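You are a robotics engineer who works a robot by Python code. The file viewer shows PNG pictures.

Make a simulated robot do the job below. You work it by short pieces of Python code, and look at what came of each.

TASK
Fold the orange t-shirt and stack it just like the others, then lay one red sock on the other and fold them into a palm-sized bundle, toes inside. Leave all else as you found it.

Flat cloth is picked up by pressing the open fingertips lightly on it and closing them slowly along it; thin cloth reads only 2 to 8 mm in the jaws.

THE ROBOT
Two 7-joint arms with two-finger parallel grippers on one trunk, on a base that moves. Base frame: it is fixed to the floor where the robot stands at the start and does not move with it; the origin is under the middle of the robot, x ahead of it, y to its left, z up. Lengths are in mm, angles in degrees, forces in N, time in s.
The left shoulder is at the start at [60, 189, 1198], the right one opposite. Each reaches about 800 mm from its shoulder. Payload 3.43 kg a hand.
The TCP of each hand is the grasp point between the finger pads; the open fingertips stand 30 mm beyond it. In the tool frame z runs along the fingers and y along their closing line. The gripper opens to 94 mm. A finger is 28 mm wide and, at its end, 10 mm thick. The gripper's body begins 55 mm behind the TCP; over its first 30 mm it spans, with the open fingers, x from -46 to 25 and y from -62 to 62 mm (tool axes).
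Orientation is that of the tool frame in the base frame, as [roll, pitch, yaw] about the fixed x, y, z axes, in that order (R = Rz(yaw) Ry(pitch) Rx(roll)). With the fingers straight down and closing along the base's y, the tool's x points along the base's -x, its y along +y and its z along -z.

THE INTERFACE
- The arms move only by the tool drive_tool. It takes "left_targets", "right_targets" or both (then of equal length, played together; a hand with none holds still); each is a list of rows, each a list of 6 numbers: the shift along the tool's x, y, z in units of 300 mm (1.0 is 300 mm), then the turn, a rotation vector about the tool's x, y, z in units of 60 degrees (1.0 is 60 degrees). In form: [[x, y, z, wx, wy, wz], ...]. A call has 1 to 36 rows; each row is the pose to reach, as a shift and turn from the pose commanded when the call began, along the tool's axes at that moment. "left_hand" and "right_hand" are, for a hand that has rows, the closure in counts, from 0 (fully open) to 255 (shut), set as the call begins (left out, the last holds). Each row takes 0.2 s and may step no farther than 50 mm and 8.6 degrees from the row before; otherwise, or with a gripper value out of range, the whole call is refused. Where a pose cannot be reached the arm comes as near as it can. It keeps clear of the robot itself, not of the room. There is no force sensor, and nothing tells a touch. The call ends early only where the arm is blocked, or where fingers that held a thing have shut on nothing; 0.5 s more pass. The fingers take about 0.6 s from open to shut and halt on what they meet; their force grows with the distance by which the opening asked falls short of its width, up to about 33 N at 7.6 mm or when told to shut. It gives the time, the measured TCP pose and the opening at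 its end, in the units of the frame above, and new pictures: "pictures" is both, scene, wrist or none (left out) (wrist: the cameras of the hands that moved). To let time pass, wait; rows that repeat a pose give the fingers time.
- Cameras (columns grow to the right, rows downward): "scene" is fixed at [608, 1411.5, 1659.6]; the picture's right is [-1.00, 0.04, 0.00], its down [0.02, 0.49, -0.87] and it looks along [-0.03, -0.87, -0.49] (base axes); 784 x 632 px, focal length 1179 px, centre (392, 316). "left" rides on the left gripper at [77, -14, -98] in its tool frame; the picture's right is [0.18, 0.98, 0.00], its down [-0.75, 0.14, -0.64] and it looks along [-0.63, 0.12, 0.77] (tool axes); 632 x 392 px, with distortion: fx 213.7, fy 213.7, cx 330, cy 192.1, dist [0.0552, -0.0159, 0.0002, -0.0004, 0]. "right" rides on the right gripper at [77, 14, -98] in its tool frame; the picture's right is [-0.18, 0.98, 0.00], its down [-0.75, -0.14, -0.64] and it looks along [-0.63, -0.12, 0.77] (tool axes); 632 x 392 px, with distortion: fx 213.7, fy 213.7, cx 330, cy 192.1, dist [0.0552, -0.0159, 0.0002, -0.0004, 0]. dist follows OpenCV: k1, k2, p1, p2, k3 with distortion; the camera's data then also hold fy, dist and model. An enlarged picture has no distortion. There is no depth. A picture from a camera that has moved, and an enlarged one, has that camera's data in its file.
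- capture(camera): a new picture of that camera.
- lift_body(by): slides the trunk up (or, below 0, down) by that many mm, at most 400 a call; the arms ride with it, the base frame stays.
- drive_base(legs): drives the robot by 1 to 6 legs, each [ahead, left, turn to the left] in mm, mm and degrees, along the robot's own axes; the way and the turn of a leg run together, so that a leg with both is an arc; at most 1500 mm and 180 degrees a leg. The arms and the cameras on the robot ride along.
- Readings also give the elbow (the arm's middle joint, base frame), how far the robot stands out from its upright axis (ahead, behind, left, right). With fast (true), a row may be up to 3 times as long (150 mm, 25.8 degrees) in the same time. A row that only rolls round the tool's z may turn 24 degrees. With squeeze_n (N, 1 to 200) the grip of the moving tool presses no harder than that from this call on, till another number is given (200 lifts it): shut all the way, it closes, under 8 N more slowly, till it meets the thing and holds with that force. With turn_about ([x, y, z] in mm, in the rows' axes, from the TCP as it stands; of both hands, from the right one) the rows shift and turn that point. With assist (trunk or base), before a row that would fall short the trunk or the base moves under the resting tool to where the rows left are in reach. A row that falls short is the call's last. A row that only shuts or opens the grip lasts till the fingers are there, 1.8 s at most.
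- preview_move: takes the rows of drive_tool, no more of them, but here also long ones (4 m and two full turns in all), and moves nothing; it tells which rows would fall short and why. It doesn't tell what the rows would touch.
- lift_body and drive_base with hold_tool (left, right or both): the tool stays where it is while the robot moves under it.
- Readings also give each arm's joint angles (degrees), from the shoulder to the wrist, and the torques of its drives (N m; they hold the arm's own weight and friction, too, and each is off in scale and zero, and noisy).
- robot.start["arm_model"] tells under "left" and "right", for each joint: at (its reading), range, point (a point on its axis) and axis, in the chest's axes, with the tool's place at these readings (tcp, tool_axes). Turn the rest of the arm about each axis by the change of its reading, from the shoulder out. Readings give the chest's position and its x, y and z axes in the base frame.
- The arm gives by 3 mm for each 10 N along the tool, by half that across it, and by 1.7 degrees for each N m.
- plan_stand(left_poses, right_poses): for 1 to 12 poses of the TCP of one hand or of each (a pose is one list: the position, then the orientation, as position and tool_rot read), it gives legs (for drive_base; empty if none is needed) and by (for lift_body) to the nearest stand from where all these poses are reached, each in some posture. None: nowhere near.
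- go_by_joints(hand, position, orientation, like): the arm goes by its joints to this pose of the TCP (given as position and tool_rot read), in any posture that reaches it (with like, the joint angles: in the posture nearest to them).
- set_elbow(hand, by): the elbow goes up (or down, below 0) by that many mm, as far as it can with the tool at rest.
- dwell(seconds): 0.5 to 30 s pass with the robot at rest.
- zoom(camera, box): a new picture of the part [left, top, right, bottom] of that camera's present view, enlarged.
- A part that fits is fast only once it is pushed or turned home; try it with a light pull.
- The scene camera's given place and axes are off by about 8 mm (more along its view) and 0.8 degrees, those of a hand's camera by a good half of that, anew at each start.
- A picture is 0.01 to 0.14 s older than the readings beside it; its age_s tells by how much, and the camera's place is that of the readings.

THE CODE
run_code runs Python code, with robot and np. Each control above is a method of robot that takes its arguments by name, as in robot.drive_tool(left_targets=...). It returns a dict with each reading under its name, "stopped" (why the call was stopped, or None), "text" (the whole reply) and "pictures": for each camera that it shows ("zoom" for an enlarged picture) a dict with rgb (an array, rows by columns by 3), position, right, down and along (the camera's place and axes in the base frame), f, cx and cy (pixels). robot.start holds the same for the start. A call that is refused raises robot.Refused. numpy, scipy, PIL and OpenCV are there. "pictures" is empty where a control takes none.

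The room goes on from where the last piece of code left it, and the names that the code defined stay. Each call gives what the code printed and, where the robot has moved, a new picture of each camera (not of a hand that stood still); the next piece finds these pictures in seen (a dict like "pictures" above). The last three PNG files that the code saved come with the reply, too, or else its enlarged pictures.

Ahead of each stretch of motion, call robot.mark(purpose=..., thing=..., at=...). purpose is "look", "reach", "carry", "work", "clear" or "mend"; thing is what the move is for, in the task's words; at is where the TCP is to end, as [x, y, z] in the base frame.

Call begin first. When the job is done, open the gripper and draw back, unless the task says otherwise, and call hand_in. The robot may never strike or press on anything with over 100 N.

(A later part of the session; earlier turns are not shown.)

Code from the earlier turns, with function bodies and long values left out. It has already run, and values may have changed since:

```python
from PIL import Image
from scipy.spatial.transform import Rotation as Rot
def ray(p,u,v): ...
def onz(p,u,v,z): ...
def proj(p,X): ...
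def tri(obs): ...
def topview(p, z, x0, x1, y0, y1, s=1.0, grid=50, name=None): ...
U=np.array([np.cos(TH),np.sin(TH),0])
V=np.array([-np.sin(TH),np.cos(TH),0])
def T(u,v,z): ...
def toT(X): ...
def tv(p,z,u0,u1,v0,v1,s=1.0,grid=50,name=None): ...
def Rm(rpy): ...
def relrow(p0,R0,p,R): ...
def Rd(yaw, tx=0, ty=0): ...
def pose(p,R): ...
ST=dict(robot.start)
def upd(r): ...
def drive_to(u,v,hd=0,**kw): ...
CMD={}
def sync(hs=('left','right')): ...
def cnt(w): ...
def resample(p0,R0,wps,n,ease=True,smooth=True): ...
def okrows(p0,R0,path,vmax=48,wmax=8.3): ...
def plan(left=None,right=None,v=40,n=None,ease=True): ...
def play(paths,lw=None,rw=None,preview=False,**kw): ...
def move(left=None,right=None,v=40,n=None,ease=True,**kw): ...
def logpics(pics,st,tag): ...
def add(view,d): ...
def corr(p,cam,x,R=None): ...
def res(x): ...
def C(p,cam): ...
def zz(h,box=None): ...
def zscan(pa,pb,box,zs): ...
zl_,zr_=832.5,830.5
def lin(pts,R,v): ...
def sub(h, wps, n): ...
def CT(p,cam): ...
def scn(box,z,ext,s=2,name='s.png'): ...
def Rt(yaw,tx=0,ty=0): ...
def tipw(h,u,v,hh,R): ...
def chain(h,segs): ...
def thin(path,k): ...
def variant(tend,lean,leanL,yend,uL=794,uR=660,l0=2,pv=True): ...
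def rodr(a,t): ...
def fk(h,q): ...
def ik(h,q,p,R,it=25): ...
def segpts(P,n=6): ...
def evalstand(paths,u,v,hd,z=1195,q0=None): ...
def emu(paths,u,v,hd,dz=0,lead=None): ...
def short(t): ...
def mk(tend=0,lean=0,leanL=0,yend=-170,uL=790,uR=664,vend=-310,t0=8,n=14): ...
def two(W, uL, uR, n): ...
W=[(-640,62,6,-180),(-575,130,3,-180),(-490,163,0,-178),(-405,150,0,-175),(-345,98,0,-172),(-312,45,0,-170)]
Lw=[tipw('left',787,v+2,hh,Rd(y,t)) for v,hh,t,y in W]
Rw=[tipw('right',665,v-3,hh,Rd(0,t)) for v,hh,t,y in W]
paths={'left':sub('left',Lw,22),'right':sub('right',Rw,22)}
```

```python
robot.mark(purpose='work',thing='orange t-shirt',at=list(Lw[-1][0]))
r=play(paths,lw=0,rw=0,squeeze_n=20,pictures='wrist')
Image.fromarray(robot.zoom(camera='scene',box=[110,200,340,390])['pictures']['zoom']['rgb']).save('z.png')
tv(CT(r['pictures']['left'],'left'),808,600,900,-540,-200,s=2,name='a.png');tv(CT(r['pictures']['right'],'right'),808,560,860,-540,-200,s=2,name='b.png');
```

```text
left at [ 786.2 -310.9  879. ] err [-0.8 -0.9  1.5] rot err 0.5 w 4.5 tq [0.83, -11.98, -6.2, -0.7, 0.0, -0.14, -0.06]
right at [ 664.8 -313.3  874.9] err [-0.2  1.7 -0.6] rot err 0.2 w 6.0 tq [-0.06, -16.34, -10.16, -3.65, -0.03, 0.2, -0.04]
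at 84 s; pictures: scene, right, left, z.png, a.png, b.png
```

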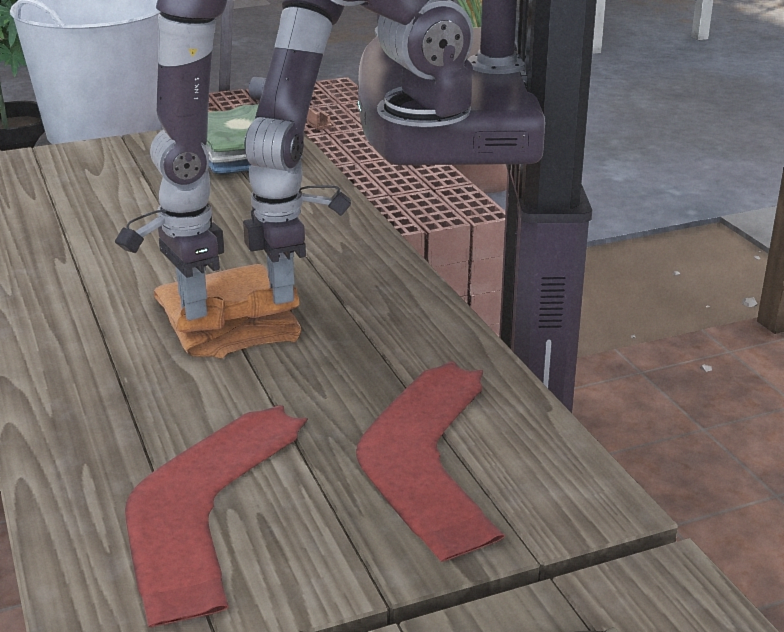

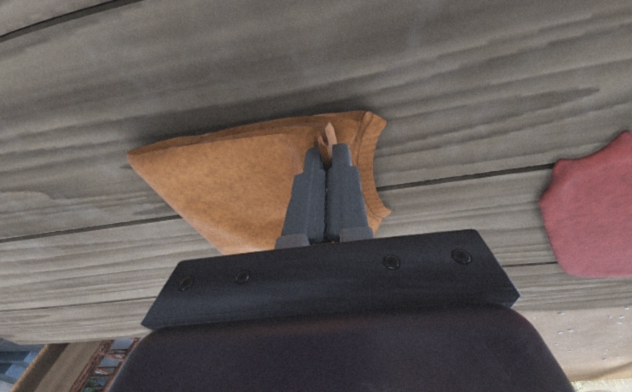

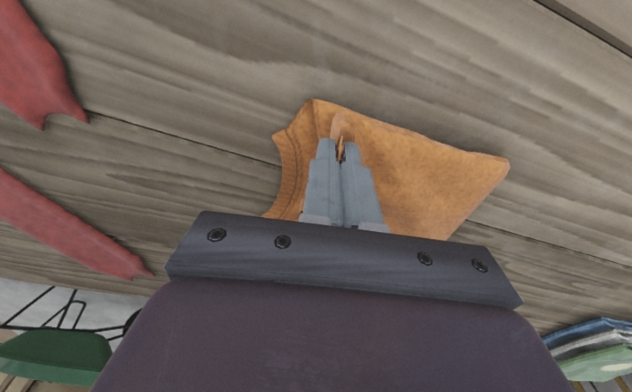

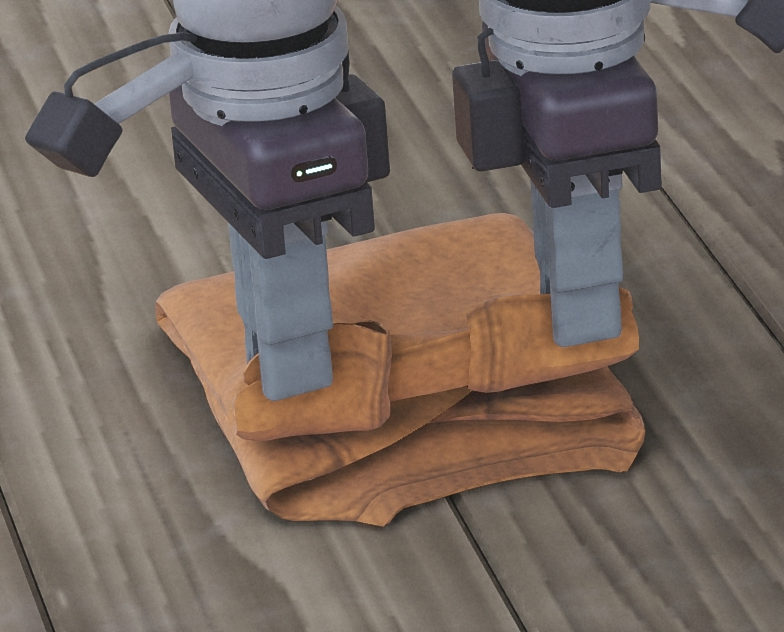

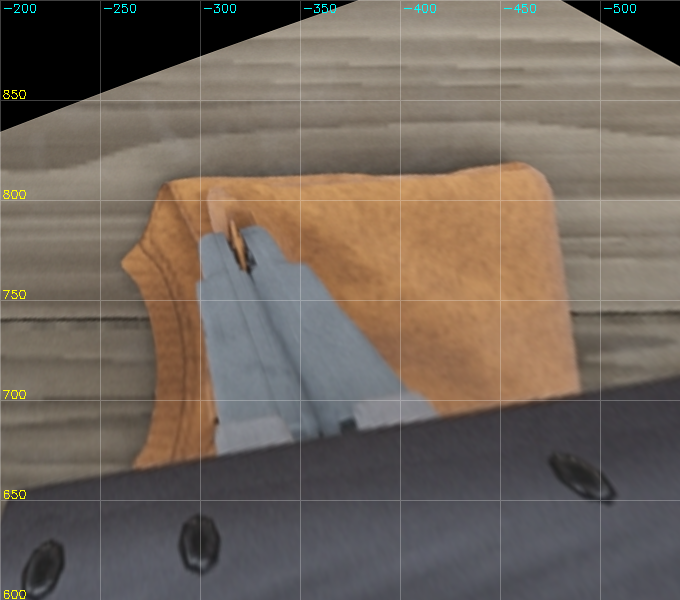

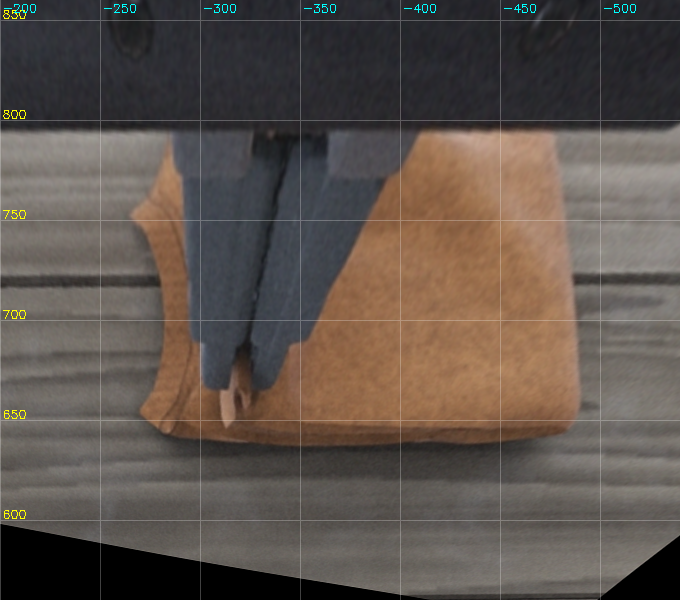

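```python
p1=plan([tipw('left',787,-296,24,Rd(-168,-3))],[tipw('right',665,-296,22,Rd(0,-3))],n=4)
play(p1,preview=True)
r=play(p1)
robot.mark(purpose='clear',thing='orange t-shirt',at=list(T(727,-300,zl_+70)))
p2=plan([tipw('left',787,-293,24,Rd(-168,-3)),tipw('left',787,-274,27,Rd(-165,-2)),tipw('left',787,-285,70,Rd(-167,0))],[tipw('right',665,-293,22,Rd(0,-3)),tipw('right',665,-275,25,Rd(0,-2)),tipw('right',665,-290,70,Rd(0,0))],n=8)
play(p2,preview=True)
Image.fromarray(robot.zoom(camera='scene',box=[110,200,340,390])['pictures']['zoom']['rgb']).save('z.png')
```

```text
left hand would fall short: row 1, 2, 3, 4 (row 1: the arm would meet the other arm; short by 3.0 mm and 1.0 degrees; another posture of the arm reaches the last pose; with assist the robot looks for a place from which the rows are in reach)
left at [ 786.  -309.6  877.1] err [ -1.  -15.2  20.6] rot err 3.5 w 4.5 tq [0.18, -11.92, -6.62, -1.35, 0.03, -0.11, 0.03]
right at [ 665.1 -310.   870.1] err [  0.1 -15.6  17.6] rot err 2.5 w 6.0 tq [0.16, -15.99, -10.44, -3.78, -0.03, 0.24, 0.01]
every row is in reach
at 85 s; pictures: scene, right, z.png
```

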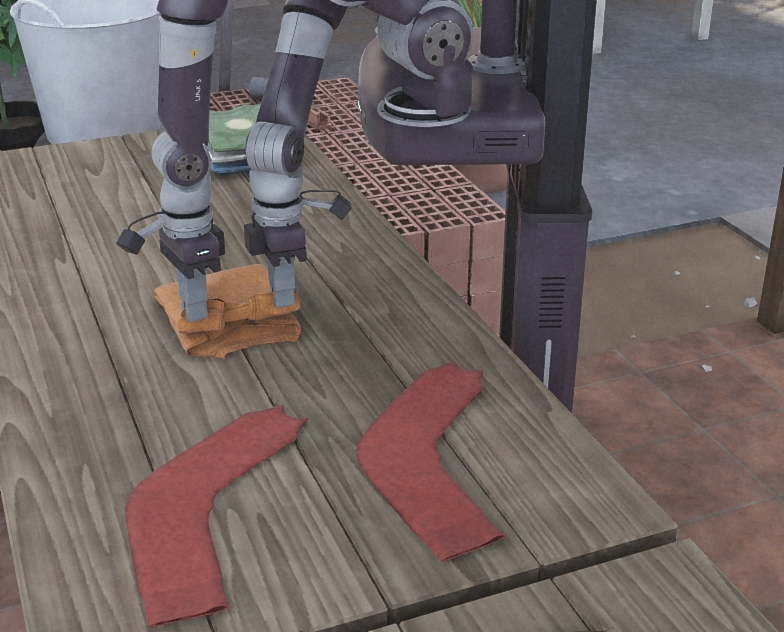

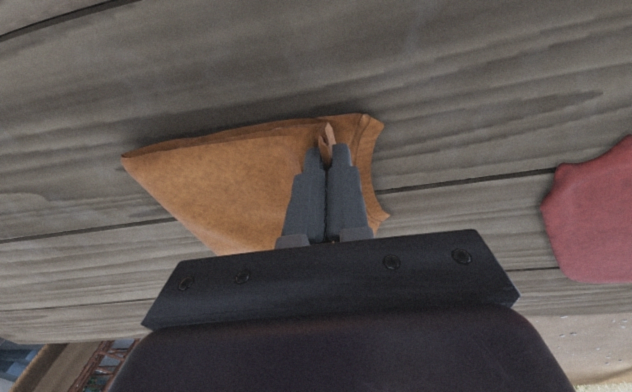

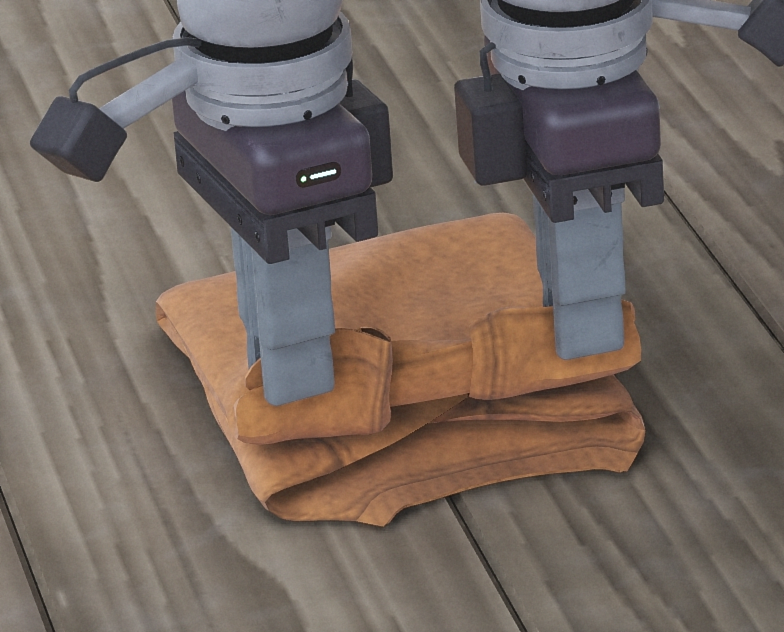

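```python
print(r['text'][:600]);sync()
def pv(paths):
    a={h+'_targets':[[float(x) for x in relrow(*CMD[h],p,R)] for p,R in pa[:36]] for h,pa in paths.items()}
    return robot.preview_move(**a)['text']
def go(paths,**kw):
    t=pv(paths)
    if 'every row' not in t: print('NOT RUN:',short(t));raise SystemExit
    return play(paths,**kw)
def tail(lL,lR,t,yR=0):
    L=[tipw('left',789,-297,24,Rd(-168,t,lL)),tipw('left',789,-275,27,Rd(-165,t,lL)),tipw('left',789,-290,70,Rd(-167,0,lL))]
    R_=[tipw('right',664,-298,22,Rd(yR,t,lR)),tipw('right',664,-277,25,Rd(yR,t,lR)),tipw('right',664,-295,70,Rd(yR,0,lR))]
    return L,R_
for a in [(0,0,0),(4,0,0),(0,-4,0),(4,-4,0),(0,4,0),(4,4,0),(8,0,0),(6,-2,-3)]:
    L,R_=tail(*a);print(a,short(pv({'left':chain('left',[(L[:1],3),(L[1:],6)]),'right':chain('right',[(R_[:1],3),(R_[1:],6)])})))
```

```text
t: 84.9
left_position: [844.3, -29.5, 877.1]
left_tool_rot: [179.9, -0.1, 29.5]
left_gripper_width: 4.5
left_joint angles: [23.3, 48.4, 16.1, 107.9, 0.1, 7.5, -173.4]
left_joint torques: [0.18, -11.92, -6.62, -1.35, 0.03, -0.11, 0.03]
left_elbow: [777.2, -58.9, 1347.9]
left hand out of reach, approached as far as the arm can: row 1 (row 1: the arm would meet the other arm; short by 3.0 mm and 1.0 degrees)
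right_position: [730.4, -70.2, 870.1]
right_tool_rot: [-179.5, -0.1, -160.4]
right_gripper_width: 6.0
right_joint angles: [-66.6, 78.0, -8.6, 70.2, -0.5, 40.6, 46.9]
right_joint torques: [0.1
(0, 0, 0) every row is in reach
(4, 0, 0) every row is in reach
(0, -4, 0) every row is in reach
(4, -4, 0) every row is in reach
(0, 4, 0) every row is in reach
(4, 4, 0) every row is in reach
(8, 0, 0) every row is in reach
(6, -2, -3) left hand: row 1, 2, 3, 4 (row 1: the arm would meet the other arm; short by 6.0 mm and 2.0 degrees
at 85 s; pictures: scene
```

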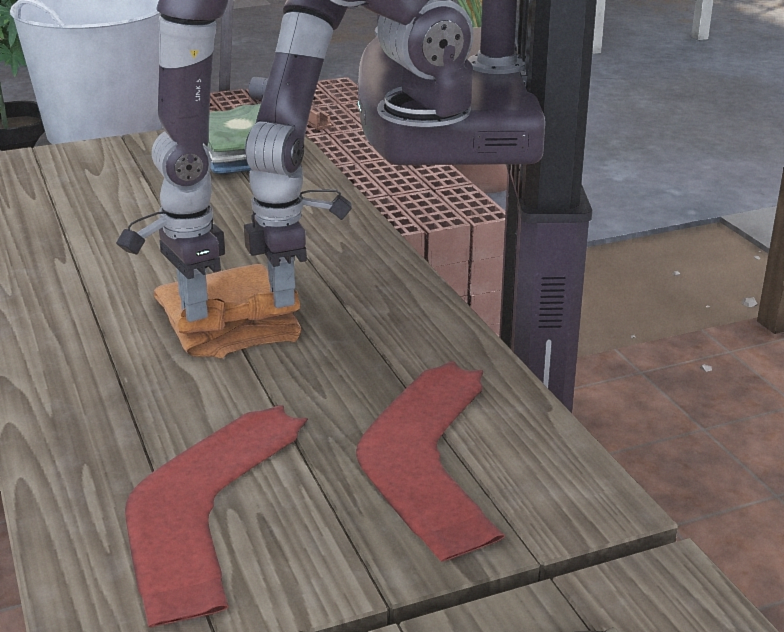

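```python
L=[tipw('left',789,-297,24,Rd(-165,0,3)),tipw('left',789,-295,24,Rd(-165,0,3)),tipw('left',789,-275,27,Rd(-161,0,3)),tipw('left',789,-310,75,Rd(-167,0,2))]
R_=[tipw('right',664,-298,22,Rd(0,0,-2)),tipw('right',664,-296,22,Rd(0,0,-2)),tipw('right',664,-277,25,Rd(0,0,-2)),tipw('right',664,-315,75,Rd(0,0,-1))]
robot.mark(purpose='work',thing='orange t-shirt',at=list(L[0][0]))
r=go(plan(L[:1],R_[:1],n=3))
robot.mark(purpose='clear',thing='orange t-shirt',at=list(L[-1][0]))
r=go(plan(L[1:],R_[1:],n=8),lw=26,rw=26,pictures='wrist')
Image.fromarray(robot.zoom(camera='scene',box=[110,200,340,390])['pictures']['zoom']['rgb']).save('z.png')
tv(CT(r['pictures']['left'],'left'),812,600,900,-540,-200,s=2,name='a.png');tv(CT(r['pictures']['right'],'right'),812,560,860,-540,-200,s=2,name='b.png');
```

```text
left at [ 789.9 -296.5  856.8] err [-0.6  0.5  0.3] rot err 0.2 w 4.5 tq [1.08, -12.08, -6.64, -1.35, -0.06, -0.22, 0.05]
right at [ 663.5 -298.1  852.6] err [ 0.5 -0.1  0.1] rot err 0.4 w 6.0 tq [-0.47, -16.41, -9.84, -3.61, 0.11, 0.22, -0.03]
STOPPED stopped in row 7 (left hand): the arm was blocked (arm near the other arm); the commanded pose is now the measured one
t: 87.9
left_position: [838.2, 1.5, 874.6]
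left_tool_rot: [-179.2, 2.5, 36.0]
left_gripper_width: 26.5
left_joint angles: [27.9, 50.3, 14.8, 104.4, -2.3, 12.9, -169.2]
left_joint torques: [-0.19, -12.24, -5.69, -0.23, -0.12, 0.05, -0.07]
left_elbow: [771.1, -36.9, 1341.9]
right_position: [719.4, -44.3, 873.0]
right_tool_rot: [-179.6, 1.5, -160.4]
right_gripper_width: 26.0
right_joint angles: [-69.2, 80.7, -9.5, 64.3, -2.0, 43.6, 50.6]
right_joint torques: [0.4, -16.89, -10.66, -4.35, -0.13, 0.08, 0.02]
right_elbow: [635.1, -247.0, 1249.0]
left joints allow a turn about the tool's z of: [0.0, -340.0]
right joints allow a turn about the tool's z of: [120.0, -220.0]
trunk travel left (down, up): [-777.0, 213.0]
robot x, y, heading: [461.8, -354.3, -0.4]
stands out: [460.0, 250.0, 440.0, 270.0]
chest position: [462.6, -351.2, 1204.0]
chest axes: [[1.0, -0.0078, -0.0015], [0.0078, 1.0, -0.003], [0.0015, 0.003, 1.0]]
stopped in row 7 (left hand): the arm was blocked (arm near the other arm); the commanded pose is now the measured one
left at [ 790.6 -278.4  874.6] err [  0.6  31.6 -32.9] rot err 3.5 w 26.5 tq [-0.19, -12.24, -5.69, -0.23, -0.12, 0.05, -0.07]
right at [ 663.3 -281.9  873. ] err [ -0.1  33.1 -32.5] rot err 0.6 w 26.0 tq [0.4, -16.89, -10.66, -4.35, -0.13, 0.08, 0.02]
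at 88 s; pictures: scene, right, left, z.png, a.png, b.png
```

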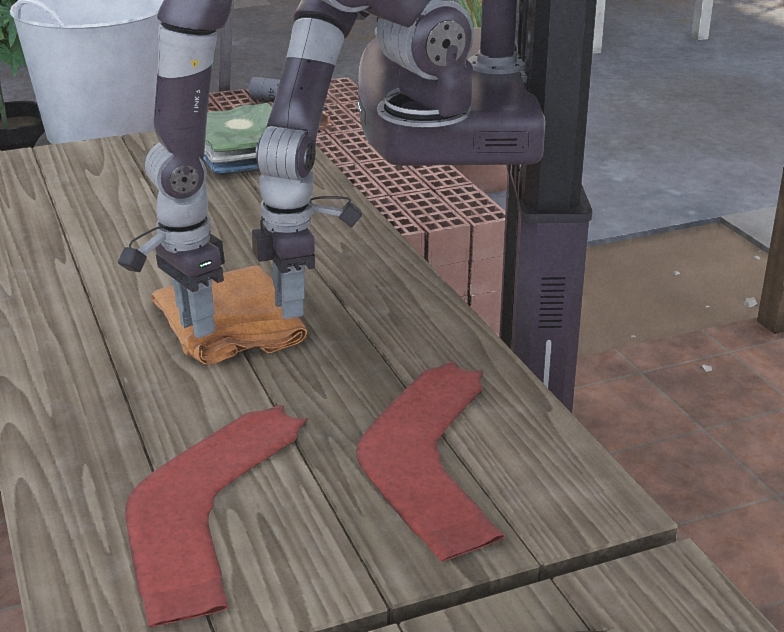

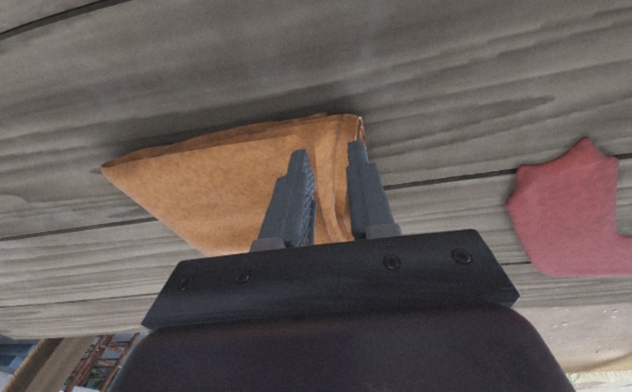

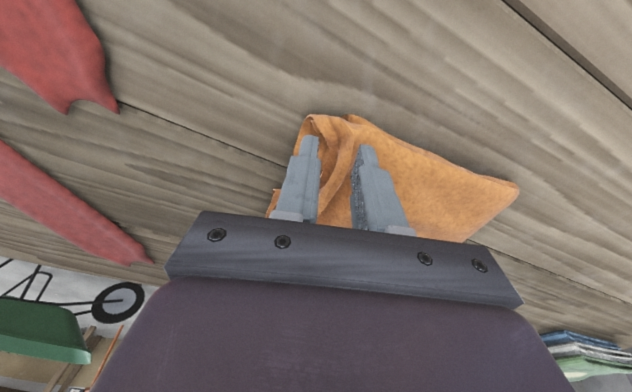

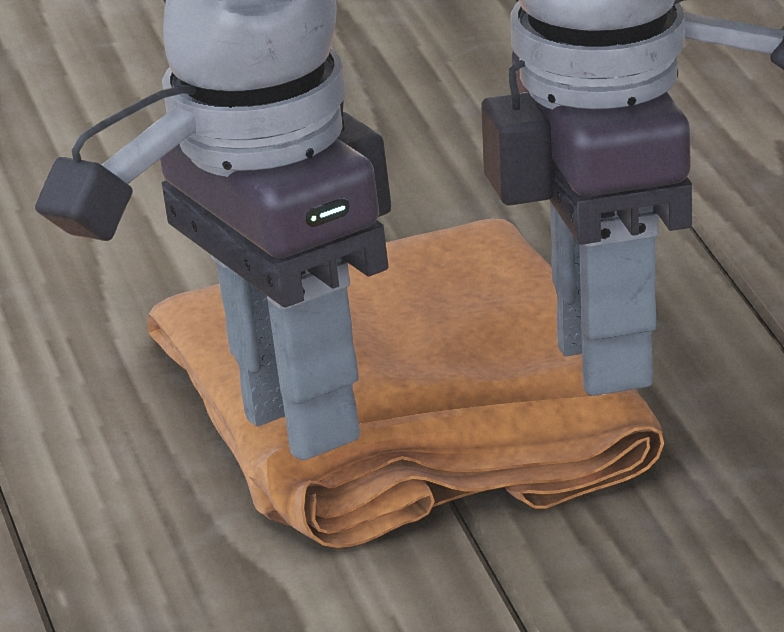

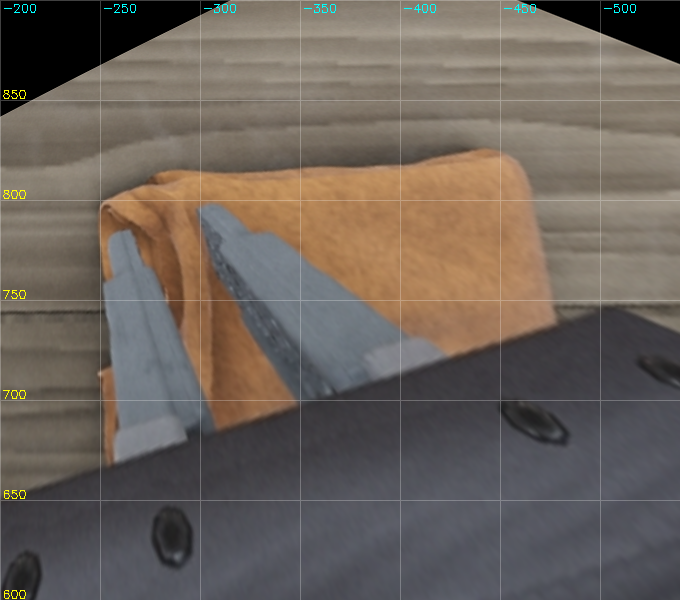

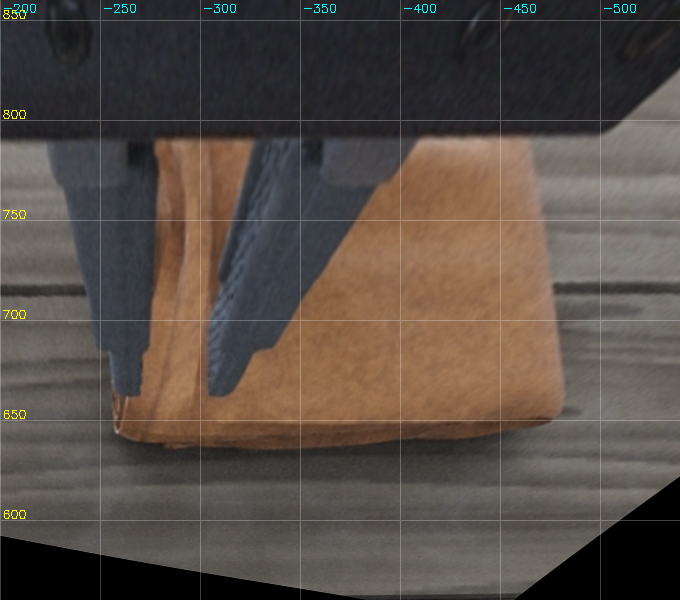

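```python
sync()
def Rq(yaw,t,ty=0):  # tilt about the (turned) edge direction
    e=U*np.cos(np.radians(5))+V*np.sin(np.radians(5))
    return Rot.from_rotvec(e*np.radians(t)).as_matrix()@Rd(yaw,0,ty)
L=[tipw('left',795,-340,55,Rd(-166,2,2)),tipw('left',796,-410,60,Rq(-172,10,1)),tipw('left',794,-452,55,Rq(-175,24))]
R_=[tipw('right',664,-350,55,Rd(1,2,-1)),tipw('right',666,-425,60,Rq(3,10)),tipw('right',668,-466,55,Rq(5,24))]
p=plan(L,R_,v=35);print(short(pv(p)))
robot.mark(purpose='reach',thing='orange t-shirt',at=list(T(730,-470,zl_+10)))
r=go(p,lw=50,rw=50,pictures='wrist');print(ST['right_joint angles'],ST['left_joint angles'])
Image.fromarray(robot.zoom(camera='scene',box=[110,200,340,390])['pictures']['zoom']['rgb']).save('z.png')
tv(CT(r['pictures']['left'],'left'),810,600,900,-560,-220,s=2,name='a.png');tv(CT(r['pictures']['right'],'right'),810,560,860,-560,-220,s=2,name='b.png');
```

```text
every row is in reach
STOPPED stopped in row 3 (left hand): the arm was blocked (arm near the other arm); the commanded pose is now the measured one
t: 88.8
left_position: [842.7, -8.0, 877.5]
left_tool_rot: [-178.9, 2.3, 35.5]
left_gripper_width: 50.5
left_joint angles: [25.9, 49.7, 15.0, 104.6, -3.7, 13.0, -166.4]
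left_joint torques: [-0.17, -12.58, -6.31, -0.7, -0.1, 0.05, -0.13]
left_elbow: [774.0, -46.0, 1344.0]
right_position: [721.8, -55.0, 875.4]
right_tool_rot: [180.0, 1.6, -160.3]
right_gripper_width: 50.0
right_joint angles: [-68.3, 77.7, -8.0, 68.5, -1.8, 40.6, 49.6]
right_joint torques: [0.94, -16.68, -10.49, -4.24, -0.04, 0.1, -0.04]
right_elbow: [638.0, -251.0, 1261.0]
left joints allow a turn about the tool's z of: [0.0, -340.0]
right joints allow a turn about the tool's z of: [120.0, -220.0]
trunk travel left (down, up): [-777.0, 213.0]
robot x, y, heading: [461.8, -354.3, -0.4]
stands out: [460.0, 250.0, 440.0, 270.0]
chest position: [461.7, -350.5, 1204.0]
chest axes: [[1.0, -0.0078, -0.0008], [0.0078, 1.0, -0.0035], [0.0008, 0.0035, 1.0]]
stopped in row 3 (left hand): the arm was blocked (arm near the other arm); the commanded pose is now the measured one
left at [ 791.7 -288.8  877.5] err [ -3.4 175.3  -7.4] rot err 25.7 w 50.5 tq [-0.17, -12.58, -6.31, -0.7, -0.1, 0.05, -0.13]
right at [ 662.  -292.8  875.4] err [ -7.  185.4  -7.5] rot err 24.6 w 50.0 tq [0.94, -16.68, -10.49, -4.24, -0.04, 0.1, -0.04]
[-68.3, 77.7, -8.0, 68.5, -1.8, 40.6, 49.6] [25.9, 49.7, 15.0, 104.6, -3.7, 13.0, -166.4]
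at 89 s; pictures: scene, right, left, z.png, a.png, b.png
```

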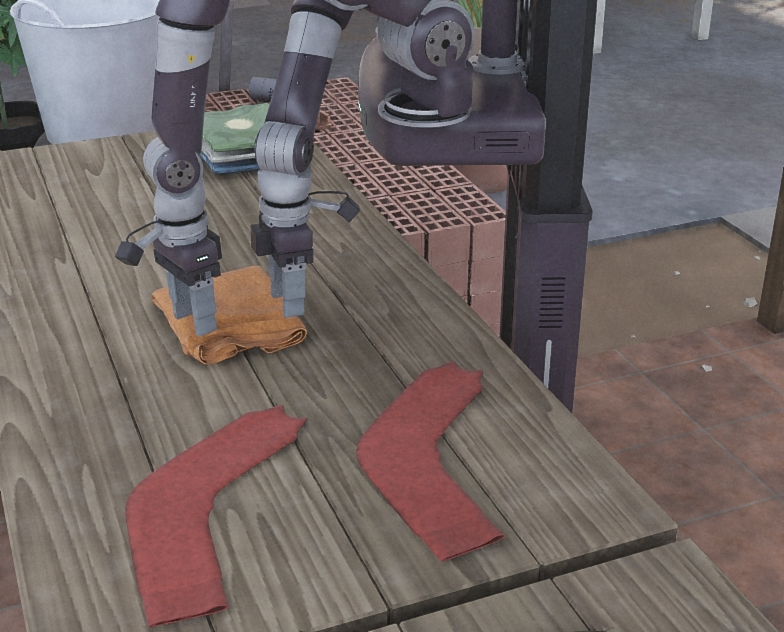

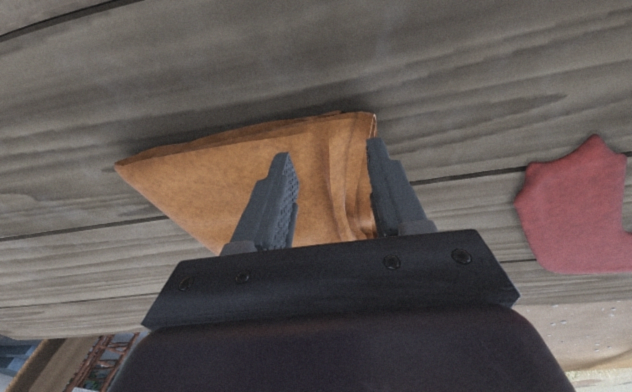

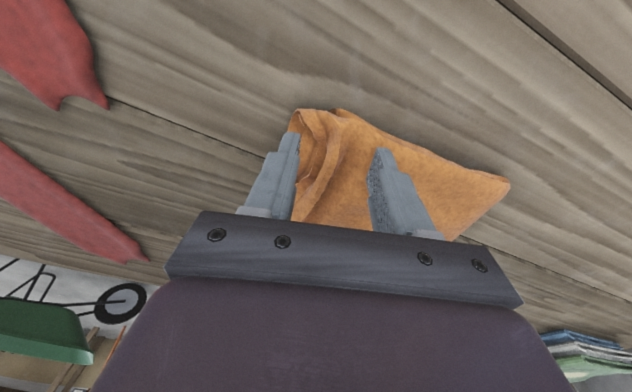

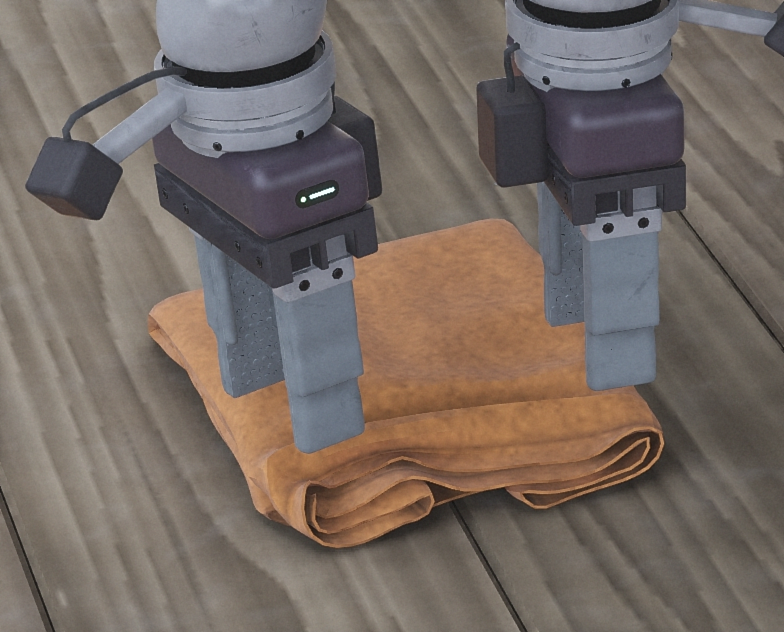

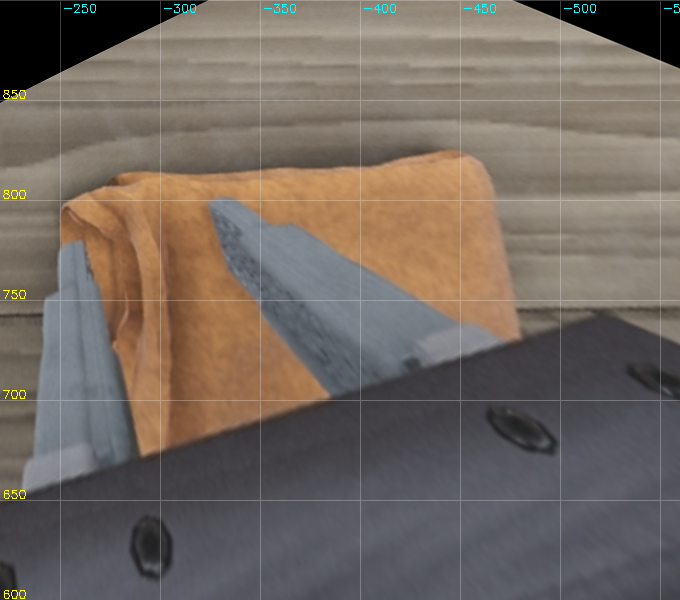

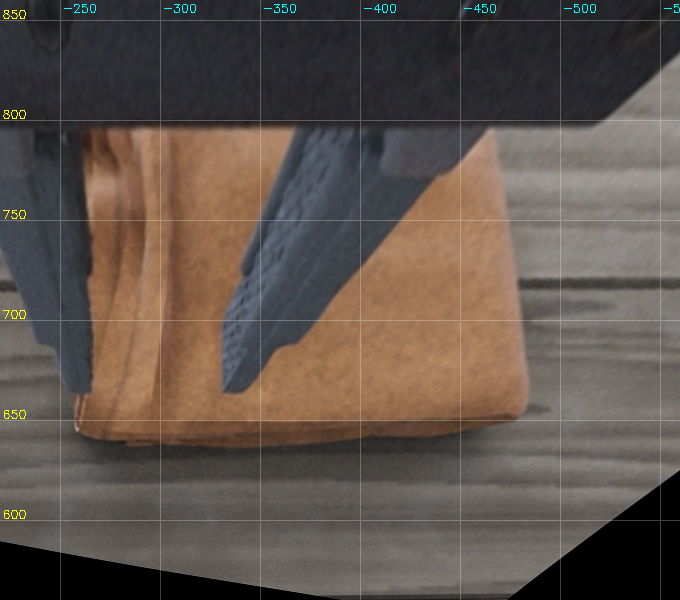

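```python
sync()
def mind():
    B={h:segpts(fk(h,np.radians(ST[h+'_joint angles']))[2],12) for h in('left','right')}
    D=np.linalg.norm(B['left'][:,None]-B['right'][None],axis=2);i,j=np.unravel_index(D.argmin(),D.shape);return round(D.min()),round(i/12,1),round(j/12,1)
print(mind())
L=[tipw('left',800,-350,55,Rd(-166,2,2)),tipw('left',798,-410,60,Rq(-172,10,1)),tipw('left',794,-452,55,Rq(-175,24))]
R_=[tipw('right',660,-360,55,Rd(1,3,-1)),tipw('right',662,-425,60,Rq(3,12)),tipw('right',668,-466,55,Rq(5,24))]
pl_=resample(*CMD['left'],L,10);pr_=resample(*CMD['right'],R_,10)
p={'left':[CMD['left']]*3+pl_,'right':pr_+[pr_[-1]]*3}
print([x[1].round() for x in evalstand(p,*toT(ST['chest position'])[:2],-19.9,1204)])
r=go(p,pictures='wrist');print(ST['right_joint angles'],ST['left_joint angles'],mind())
Image.fromarray(robot.zoom(camera='scene',box=[110,200,340,390])['pictures']['zoom']['rgb']).save('z.png')
tv(CT(r['pictures']['left'],'left'),810,600,900,-560,-220,s=2,name='a.png');tv(CT(r['pictures']['right'],'right'),810,560,860,-560,-220,s=2,name='b.png');
```

```text
(100, np.float64(1.6), np.float64(3.8))
[np.float64(105.0), np.float64(110.0), np.float64(120.0), np.float64(133.0), np.float64(149.0), np.float64(166.0), np.float64(174.0), np.float64(167.0), np.float64(157.0), np.float64(147.0), np.float64(136.0), np.float64(128.0), np.float64(120.0)]
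left at [ 794.6 -466.5  884.5] err [-0.5 -2.3 -0.4] rot err 0.3 w 50.5 tq [0.74, -13.67, -6.48, -1.12, -0.22, 0.38, -0.13]
right at [ 668.4 -480.9  882.5] err [-0.7 -2.7 -0.4] rot err 0.4 w 50.0 tq [0.33, -12.75, -8.88, -2.29, 0.03, 0.53, -0.01]
[-38.4, 49.0, 23.5, 92.6, 71.0, 24.7, -54.1] [-11.2, 56.3, 14.1, 88.5, -31.3, 39.9, -116.4] (122, np.float64(4.6), np.float64(4.8))
at 92 s; pictures: scene, right, left, z.png, a.png, b.png
```

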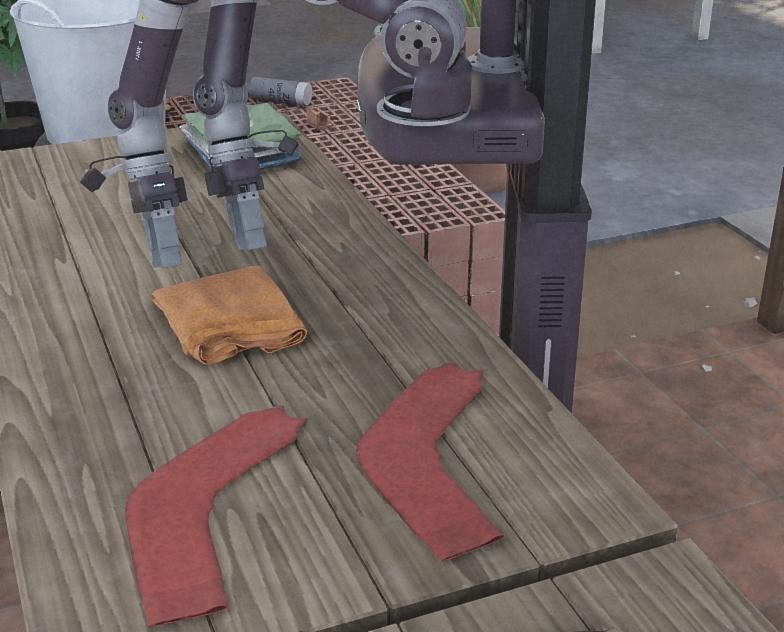

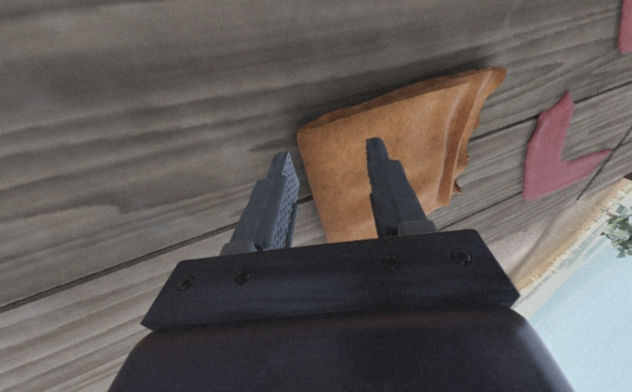

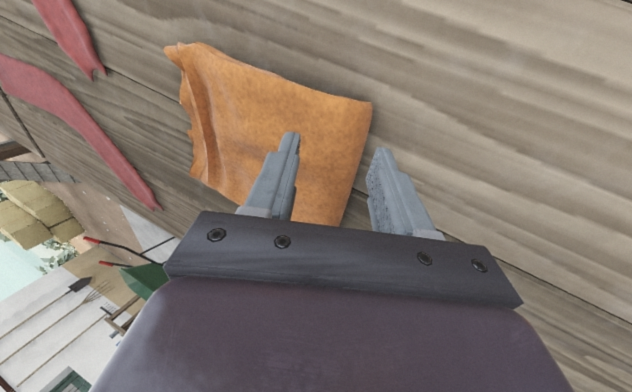

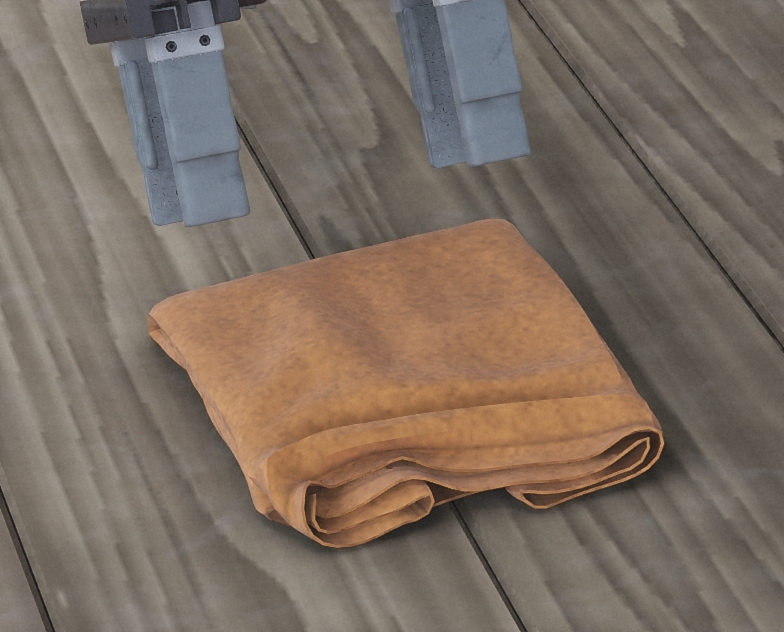

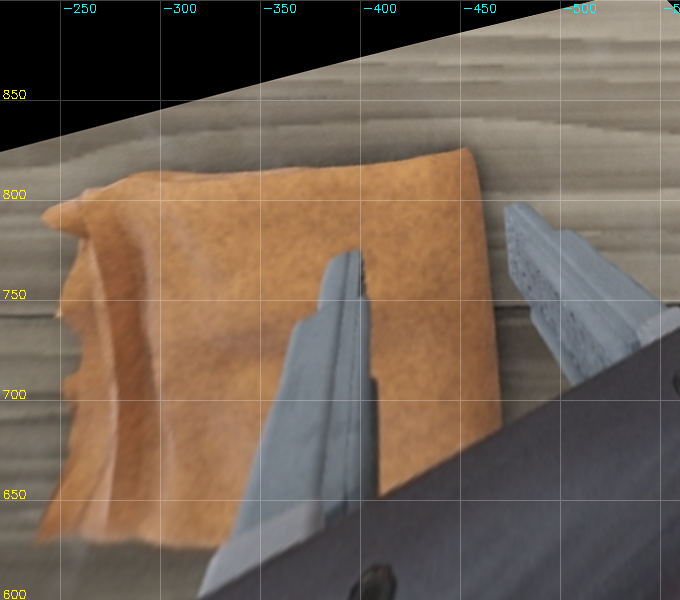

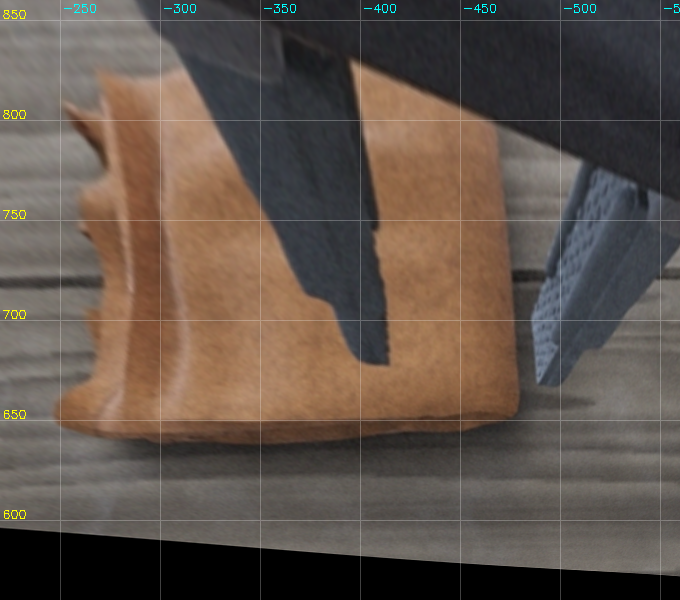

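```python
def lay(W,n,t_=1,lean=0):
    L=[tipw('left',598+du,v+7,hh,Rq(-175,t*t_,lean)) for v,du,hh,t in W];R_=[tipw('right',476.5+du,v-7,hh,Rq(5,t*t_,-lean)) for v,du,hh,t in W]
    return {'left':[L[0]]+resample(*L[0],L[1:],n),'right':[R_[0]]+resample(*R_[0],R_[1:],n)}
W=[(-1070,11,300,0),(-1060,10,258,0),(-1000,7,225,-5),(-935,3,150,-15),(-900,0,80,-30)]
pa=lay(W,12)
out=[]
for u in (120,170,220,270):
  for v in (-680,-730,-780):
    if np.hypot(440-u,-1124-v)<420: continue
    for hd in (-20,-35,-50,-65):
      for dz in (100,200):
        o=evalstand(pa,u,v,hd,1204+dz);out.append((round(min(x[1] for x in o)),round(float(max(x[0] for x in o)),1),u,v,hd,dz))
good=sorted([x for x in out if x[1]<1.5],reverse=True);print(good[:20])
print(sorted(out,key=lambda x:x[1])[:10])
for g in good[:8]: print(g,short(emu(pa,*g[2:],lead=10)))
```

```text
[]
[(105, 28.1, 120, -680, -35, 200), (105, 28.7, 220, -680, -20, 200), (99, 29.2, 170, -680, -35, 100), (70, 30.4, 120, -780, -20, 100), (16, 31.9, 270, -680, -20, 200), (85, 32.0, 170, -730, -20, 100), (96, 32.0, 270, -680, -20, 100), (95, 32.5, 120, -730, -35, 100), (86, 34.7, 120, -730, -20, 200), (94, 34.7, 220, -730, -20, 100)]
at 92 s; pictures: none, as the robot has not moved
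```

```python
for e,d,q in evalstand(pa,170,-730,-35,1304): print(round(e,1),round(d),q['left'],q['right'])
for t_ in (0,.35):
  pa=lay(W,12,t_);out=[]
  for u in (120,170,220):
    for v in (-680,-730,-780):
      if np.hypot(440-u,-1124-v)<420: continue
      for hd in (-20,-35,-50,-65):
        for dz in (100,200):
          o=evalstand(pa,u,v,hd,1204+dz);out.append((round(min(x[1] for x in o)),round(float(max(x[0] for x in o)),1),u,v,hd,dz))
  good=sorted([x for x in out if x[1]<1.5],reverse=True);print(t_,good[:20])
```

```text
7.4 113 [ -23.   66.  -20.   79.    0.   55. -117.] [-12.  37.   1. 105.  -0.  36. -28.]
1.4 115 [ -23.   64.  -12.   73.    0.   55. -117.] [-13.  39.   2. 105.  -0.  34. -27.]
0.4 115 [ -23.   65.  -11.   74.    0.   52. -117.] [-13.  41.   3. 105.  -0.  31. -27.]
0.0 116 [ -22.   63.  -10.   79.    1.   47. -119.] [-15.  42.   5. 106.  -2.  27. -22.]
0.0 117 [ -20.   59.   -7.   88.    3.   38. -122.] [-20.  42.   6. 108.  -8.  23. -13.]
0.1 118 [ -17.   56.   -4.   96.    6.   28. -128.] [-25.  42.   8. 109. -16.  20.   0.]
0.2 120 [ -15.   54.   -1.  101.   15.   19. -140.] [-31.  44.  12. 108. -29.  18.  19.]
0.0 122 [ -12.   53.    5.  104.   38.   12. -165.] [-36.  45.  17. 104. -42.  17.  37.]
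0.1 120 [  -9.   31.   53.   74.   43.   14. -172.] [-40.  47.  21.  99. -51.  19.  50.]
0.4 110 [  -6.   18.   91.   41.   41.   21. -172.] [-45.  50.  26.  93. -58.  23.  61.]
17.1 102 [  -4.   21.   95.   34.   41.   21. -172.] [-49.  54.  28.  88. -60.  27.  68.]
32.6 93 [  -4.   26.   95.   30.   41.   22. -172.] [-53.  59.  28.  84. -61.  31.  71.]
43.9 90 [  -3.   30.   95.   25.   41.   22. -172.] [-55.  62.  27.  80. -60.  34.  73.]
0 [(122, 0.5, 220, -680, -65, 200), (122, 0.5, 220, -730, -65, 200), (121, 0.5, 220, -680, -50, 200), (121, 0.5, 220, -730, -50, 200), (121, 0.5, 170, -780, -65, 200), (120, 0.5, 220, -680, -65, 100), (120, 0.5, 220, -730, -65, 100), (120, 0.5, 170, -730, -65, 200), (119, 0.5, 220, -680, -50, 100), (119, 0.5, 220, -730, -50, 100), (119, 0.5, 170, -680, -65, 200), (119, 0.5, 170, -730, -50, 200), (119, 0.5, 170, -780, -50, 200), (118, 0.5, 170, -680, -50, 200), (118, 0.5, 120, -780, -65, 200), (117, 0.5, 170, -730, -65, 100), (117, 0.5, 170, -780, -35, 200), (117, 0.5, 170, -780, -65, 100), (117, 0.4, 120, -730, -65, 200), (116, 0.5, 170, -730, -50, 100)]
0.35 [(121, 0.5, 220, -680, -50, 200), (119, 0.5, 220, -680, -35, 200), (119, 0.5, 220, -680, -50, 100), (119, 0.5, 170, -680, -65, 200), (119, 0.5, 170, -730, -50, 200), (118, 0.5, 220, -730, -35, 200), (118, 0.5, 220, -730, -35, 100), (118, 0.5, 170, -680, -50, 200), (116, 0.5, 170, -730, -35, 200), (116, 0.5, 170, -730, -50, 100), (116, 0.5, 120, -780, -50, 200), (115, 0.4, 120, -730, -50, 200), (114, 0.4, 120, -680, -50, 200), (113, 0.9, 120, -780, -50, 100), (113, 0.5, 120, -730, -50, 100), (113, 0.4, 120, -780, -35, 200), (111, 1.0, 120, -780, -35, 100), (111, 0.5, 170, -780, -35, 200), (111, 0.5, 170, -780, -35, 100), (107, 0.5, 170, -780, -20, 200)]
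at 92 s; pictures: none, as the robot has not moved
```

```python
def lay(W,n):
    L=[tipw('left',598+du,v+7,hh,Rq(y,t)) for v,du,hh,t,y in W];R_=[tipw('right',476.5+du,v-7,hh,Rq(5,t)) for v,du,hh,t,y in W]
    return {'left':[L[0]]+resample(*L[0],L[1:],n),'right':[R_[0]]+resample(*R_[0],R_[1:],n)}
for te,ye in ((-12,-175),(-20,-163)):
  W=[(-1070,11,315,0,-175),(-1060,10,258,0,-175),(-1000,7,225,0,-175),(-935,3,150,te/2,(ye-175)/2),(-900,0,80,te,ye)]
  pa=lay(W,12);out=[]
  for u in (150,190,230):
    for v in (-650,-690,-730):
      for hd in (-40,-50,-60):
        for dz in (130,200):
          o=evalstand(pa,u,v,hd,1204+dz);out.append((round(min(x[1] for x in o)),round(float(max(x[0] for x in o)),1),u,v,hd,dz,o[-1][2]['left'][6],max(x[2]['left'][5] for x in o)))
  good=sorted([x for x in out if x[1]<1.5],reverse=True)
  for g in good[:8]: print(te,[float(x) for x in g],short(emu(pa,*g[2:6],lead=12)))
```

```text
-12 [122.0, 0.5, 230.0, -650.0, -60.0, 200.0, -171.0, 41.0] every row is in reach
-12 [121.0, 0.5, 230.0, -650.0, -50.0, 200.0, -171.0, 48.0] every row is in reach
-12 [121.0, 0.5, 230.0, -650.0, -60.0, 130.0, -172.0, 48.0] every row is in reach
-12 [121.0, 0.5, 230.0, -690.0, -50.0, 200.0, -172.0, 40.0] every row is in reach
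-12 [120.0, 0.5, 230.0, -650.0, -50.0, 130.0, -172.0, 55.0] left hand: row 10, 11, 12 (row 10: joint 6 at its end; short by 13.0 mm and 1.0 degrees
-12 [120.0, 0.5, 230.0, -690.0, -40.0, 200.0, -172.0, 48.0] every row is in reach
-12 [120.0, 0.5, 230.0, -690.0, -50.0, 130.0, -172.0, 48.0] every row is in reach
-12 [120.0, 0.5, 230.0, -730.0, -40.0, 200.0, -172.0, 40.0] every row is in reach
-20 [119.0, 0.5, 190.0, -650.0, -50.0, 200.0, -172.0, 52.0] every row is in reach
-20 [117.0, 0.9, 150.0, -650.0, -60.0, 200.0, -172.0, 48.0] every row is in reach
-20 [117.0, 0.5, 190.0, -690.0, -40.0, 200.0, -172.0, 52.0] every row is in reach
at 92 s; pictures: scene
```

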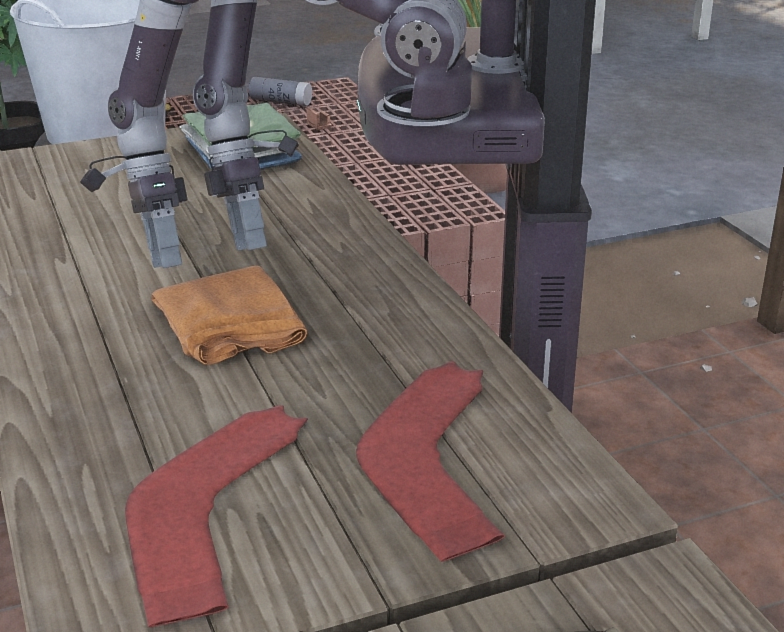

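```python
def fe(dv,hh,t): return [tipw('left',794,-440+dv,hh,Rq(-175,t))],[tipw('right',672,-457.5+dv,hh,Rq(5,t))]
robot.mark(purpose='reach',thing='orange t-shirt',at=list(fe(0,12,24)[0][0][0]))
r=go(plan(*fe(0,11.8,24),v=16));zz('left');zz('right')
robot.mark(purpose='work',thing='orange t-shirt',at=list(fe(0,5,24)[0][0][0]))
r=go(plan(*fe(1,7.5,24),n=3),lw=32,rw=32,squeeze_n=7)
zz('left');zz('right');
```

```text
left at [ 795.  -454.7  842.4] err [-0.  -2.5  0.7] rot err 0.2 w 50.2 tq [0.79, -11.64, -5.85, -0.52, -0.2, 0.26, -0.05]
right at [ 672.5 -472.   839.6] err [-0.5 -2.3 -0.1] rot err 0.2 w 50.0 tq [-0.69, -12.78, -8.37, -2.61, 0.1, 0.61, 0.03]
left at [ 794.  -454.5  838.5] err [-1.  -3.4  1.1] rot err 0.2 w 31.2 tq [1.67, -11.38, -6.24, -1.15, -0.58, 0.62, -0.05]
right at [ 672.5 -471.5  835.8] err [-0.6 -2.9  0.4] rot err 0.4 w 31.0 tq [0.07, -13.07, -8.97, -2.81, 0.08, 0.11, -0.02]
at 94 s; pictures: scene, right, left, 260_zoom.png, 263_zoom.png, 264_zoom.png
```

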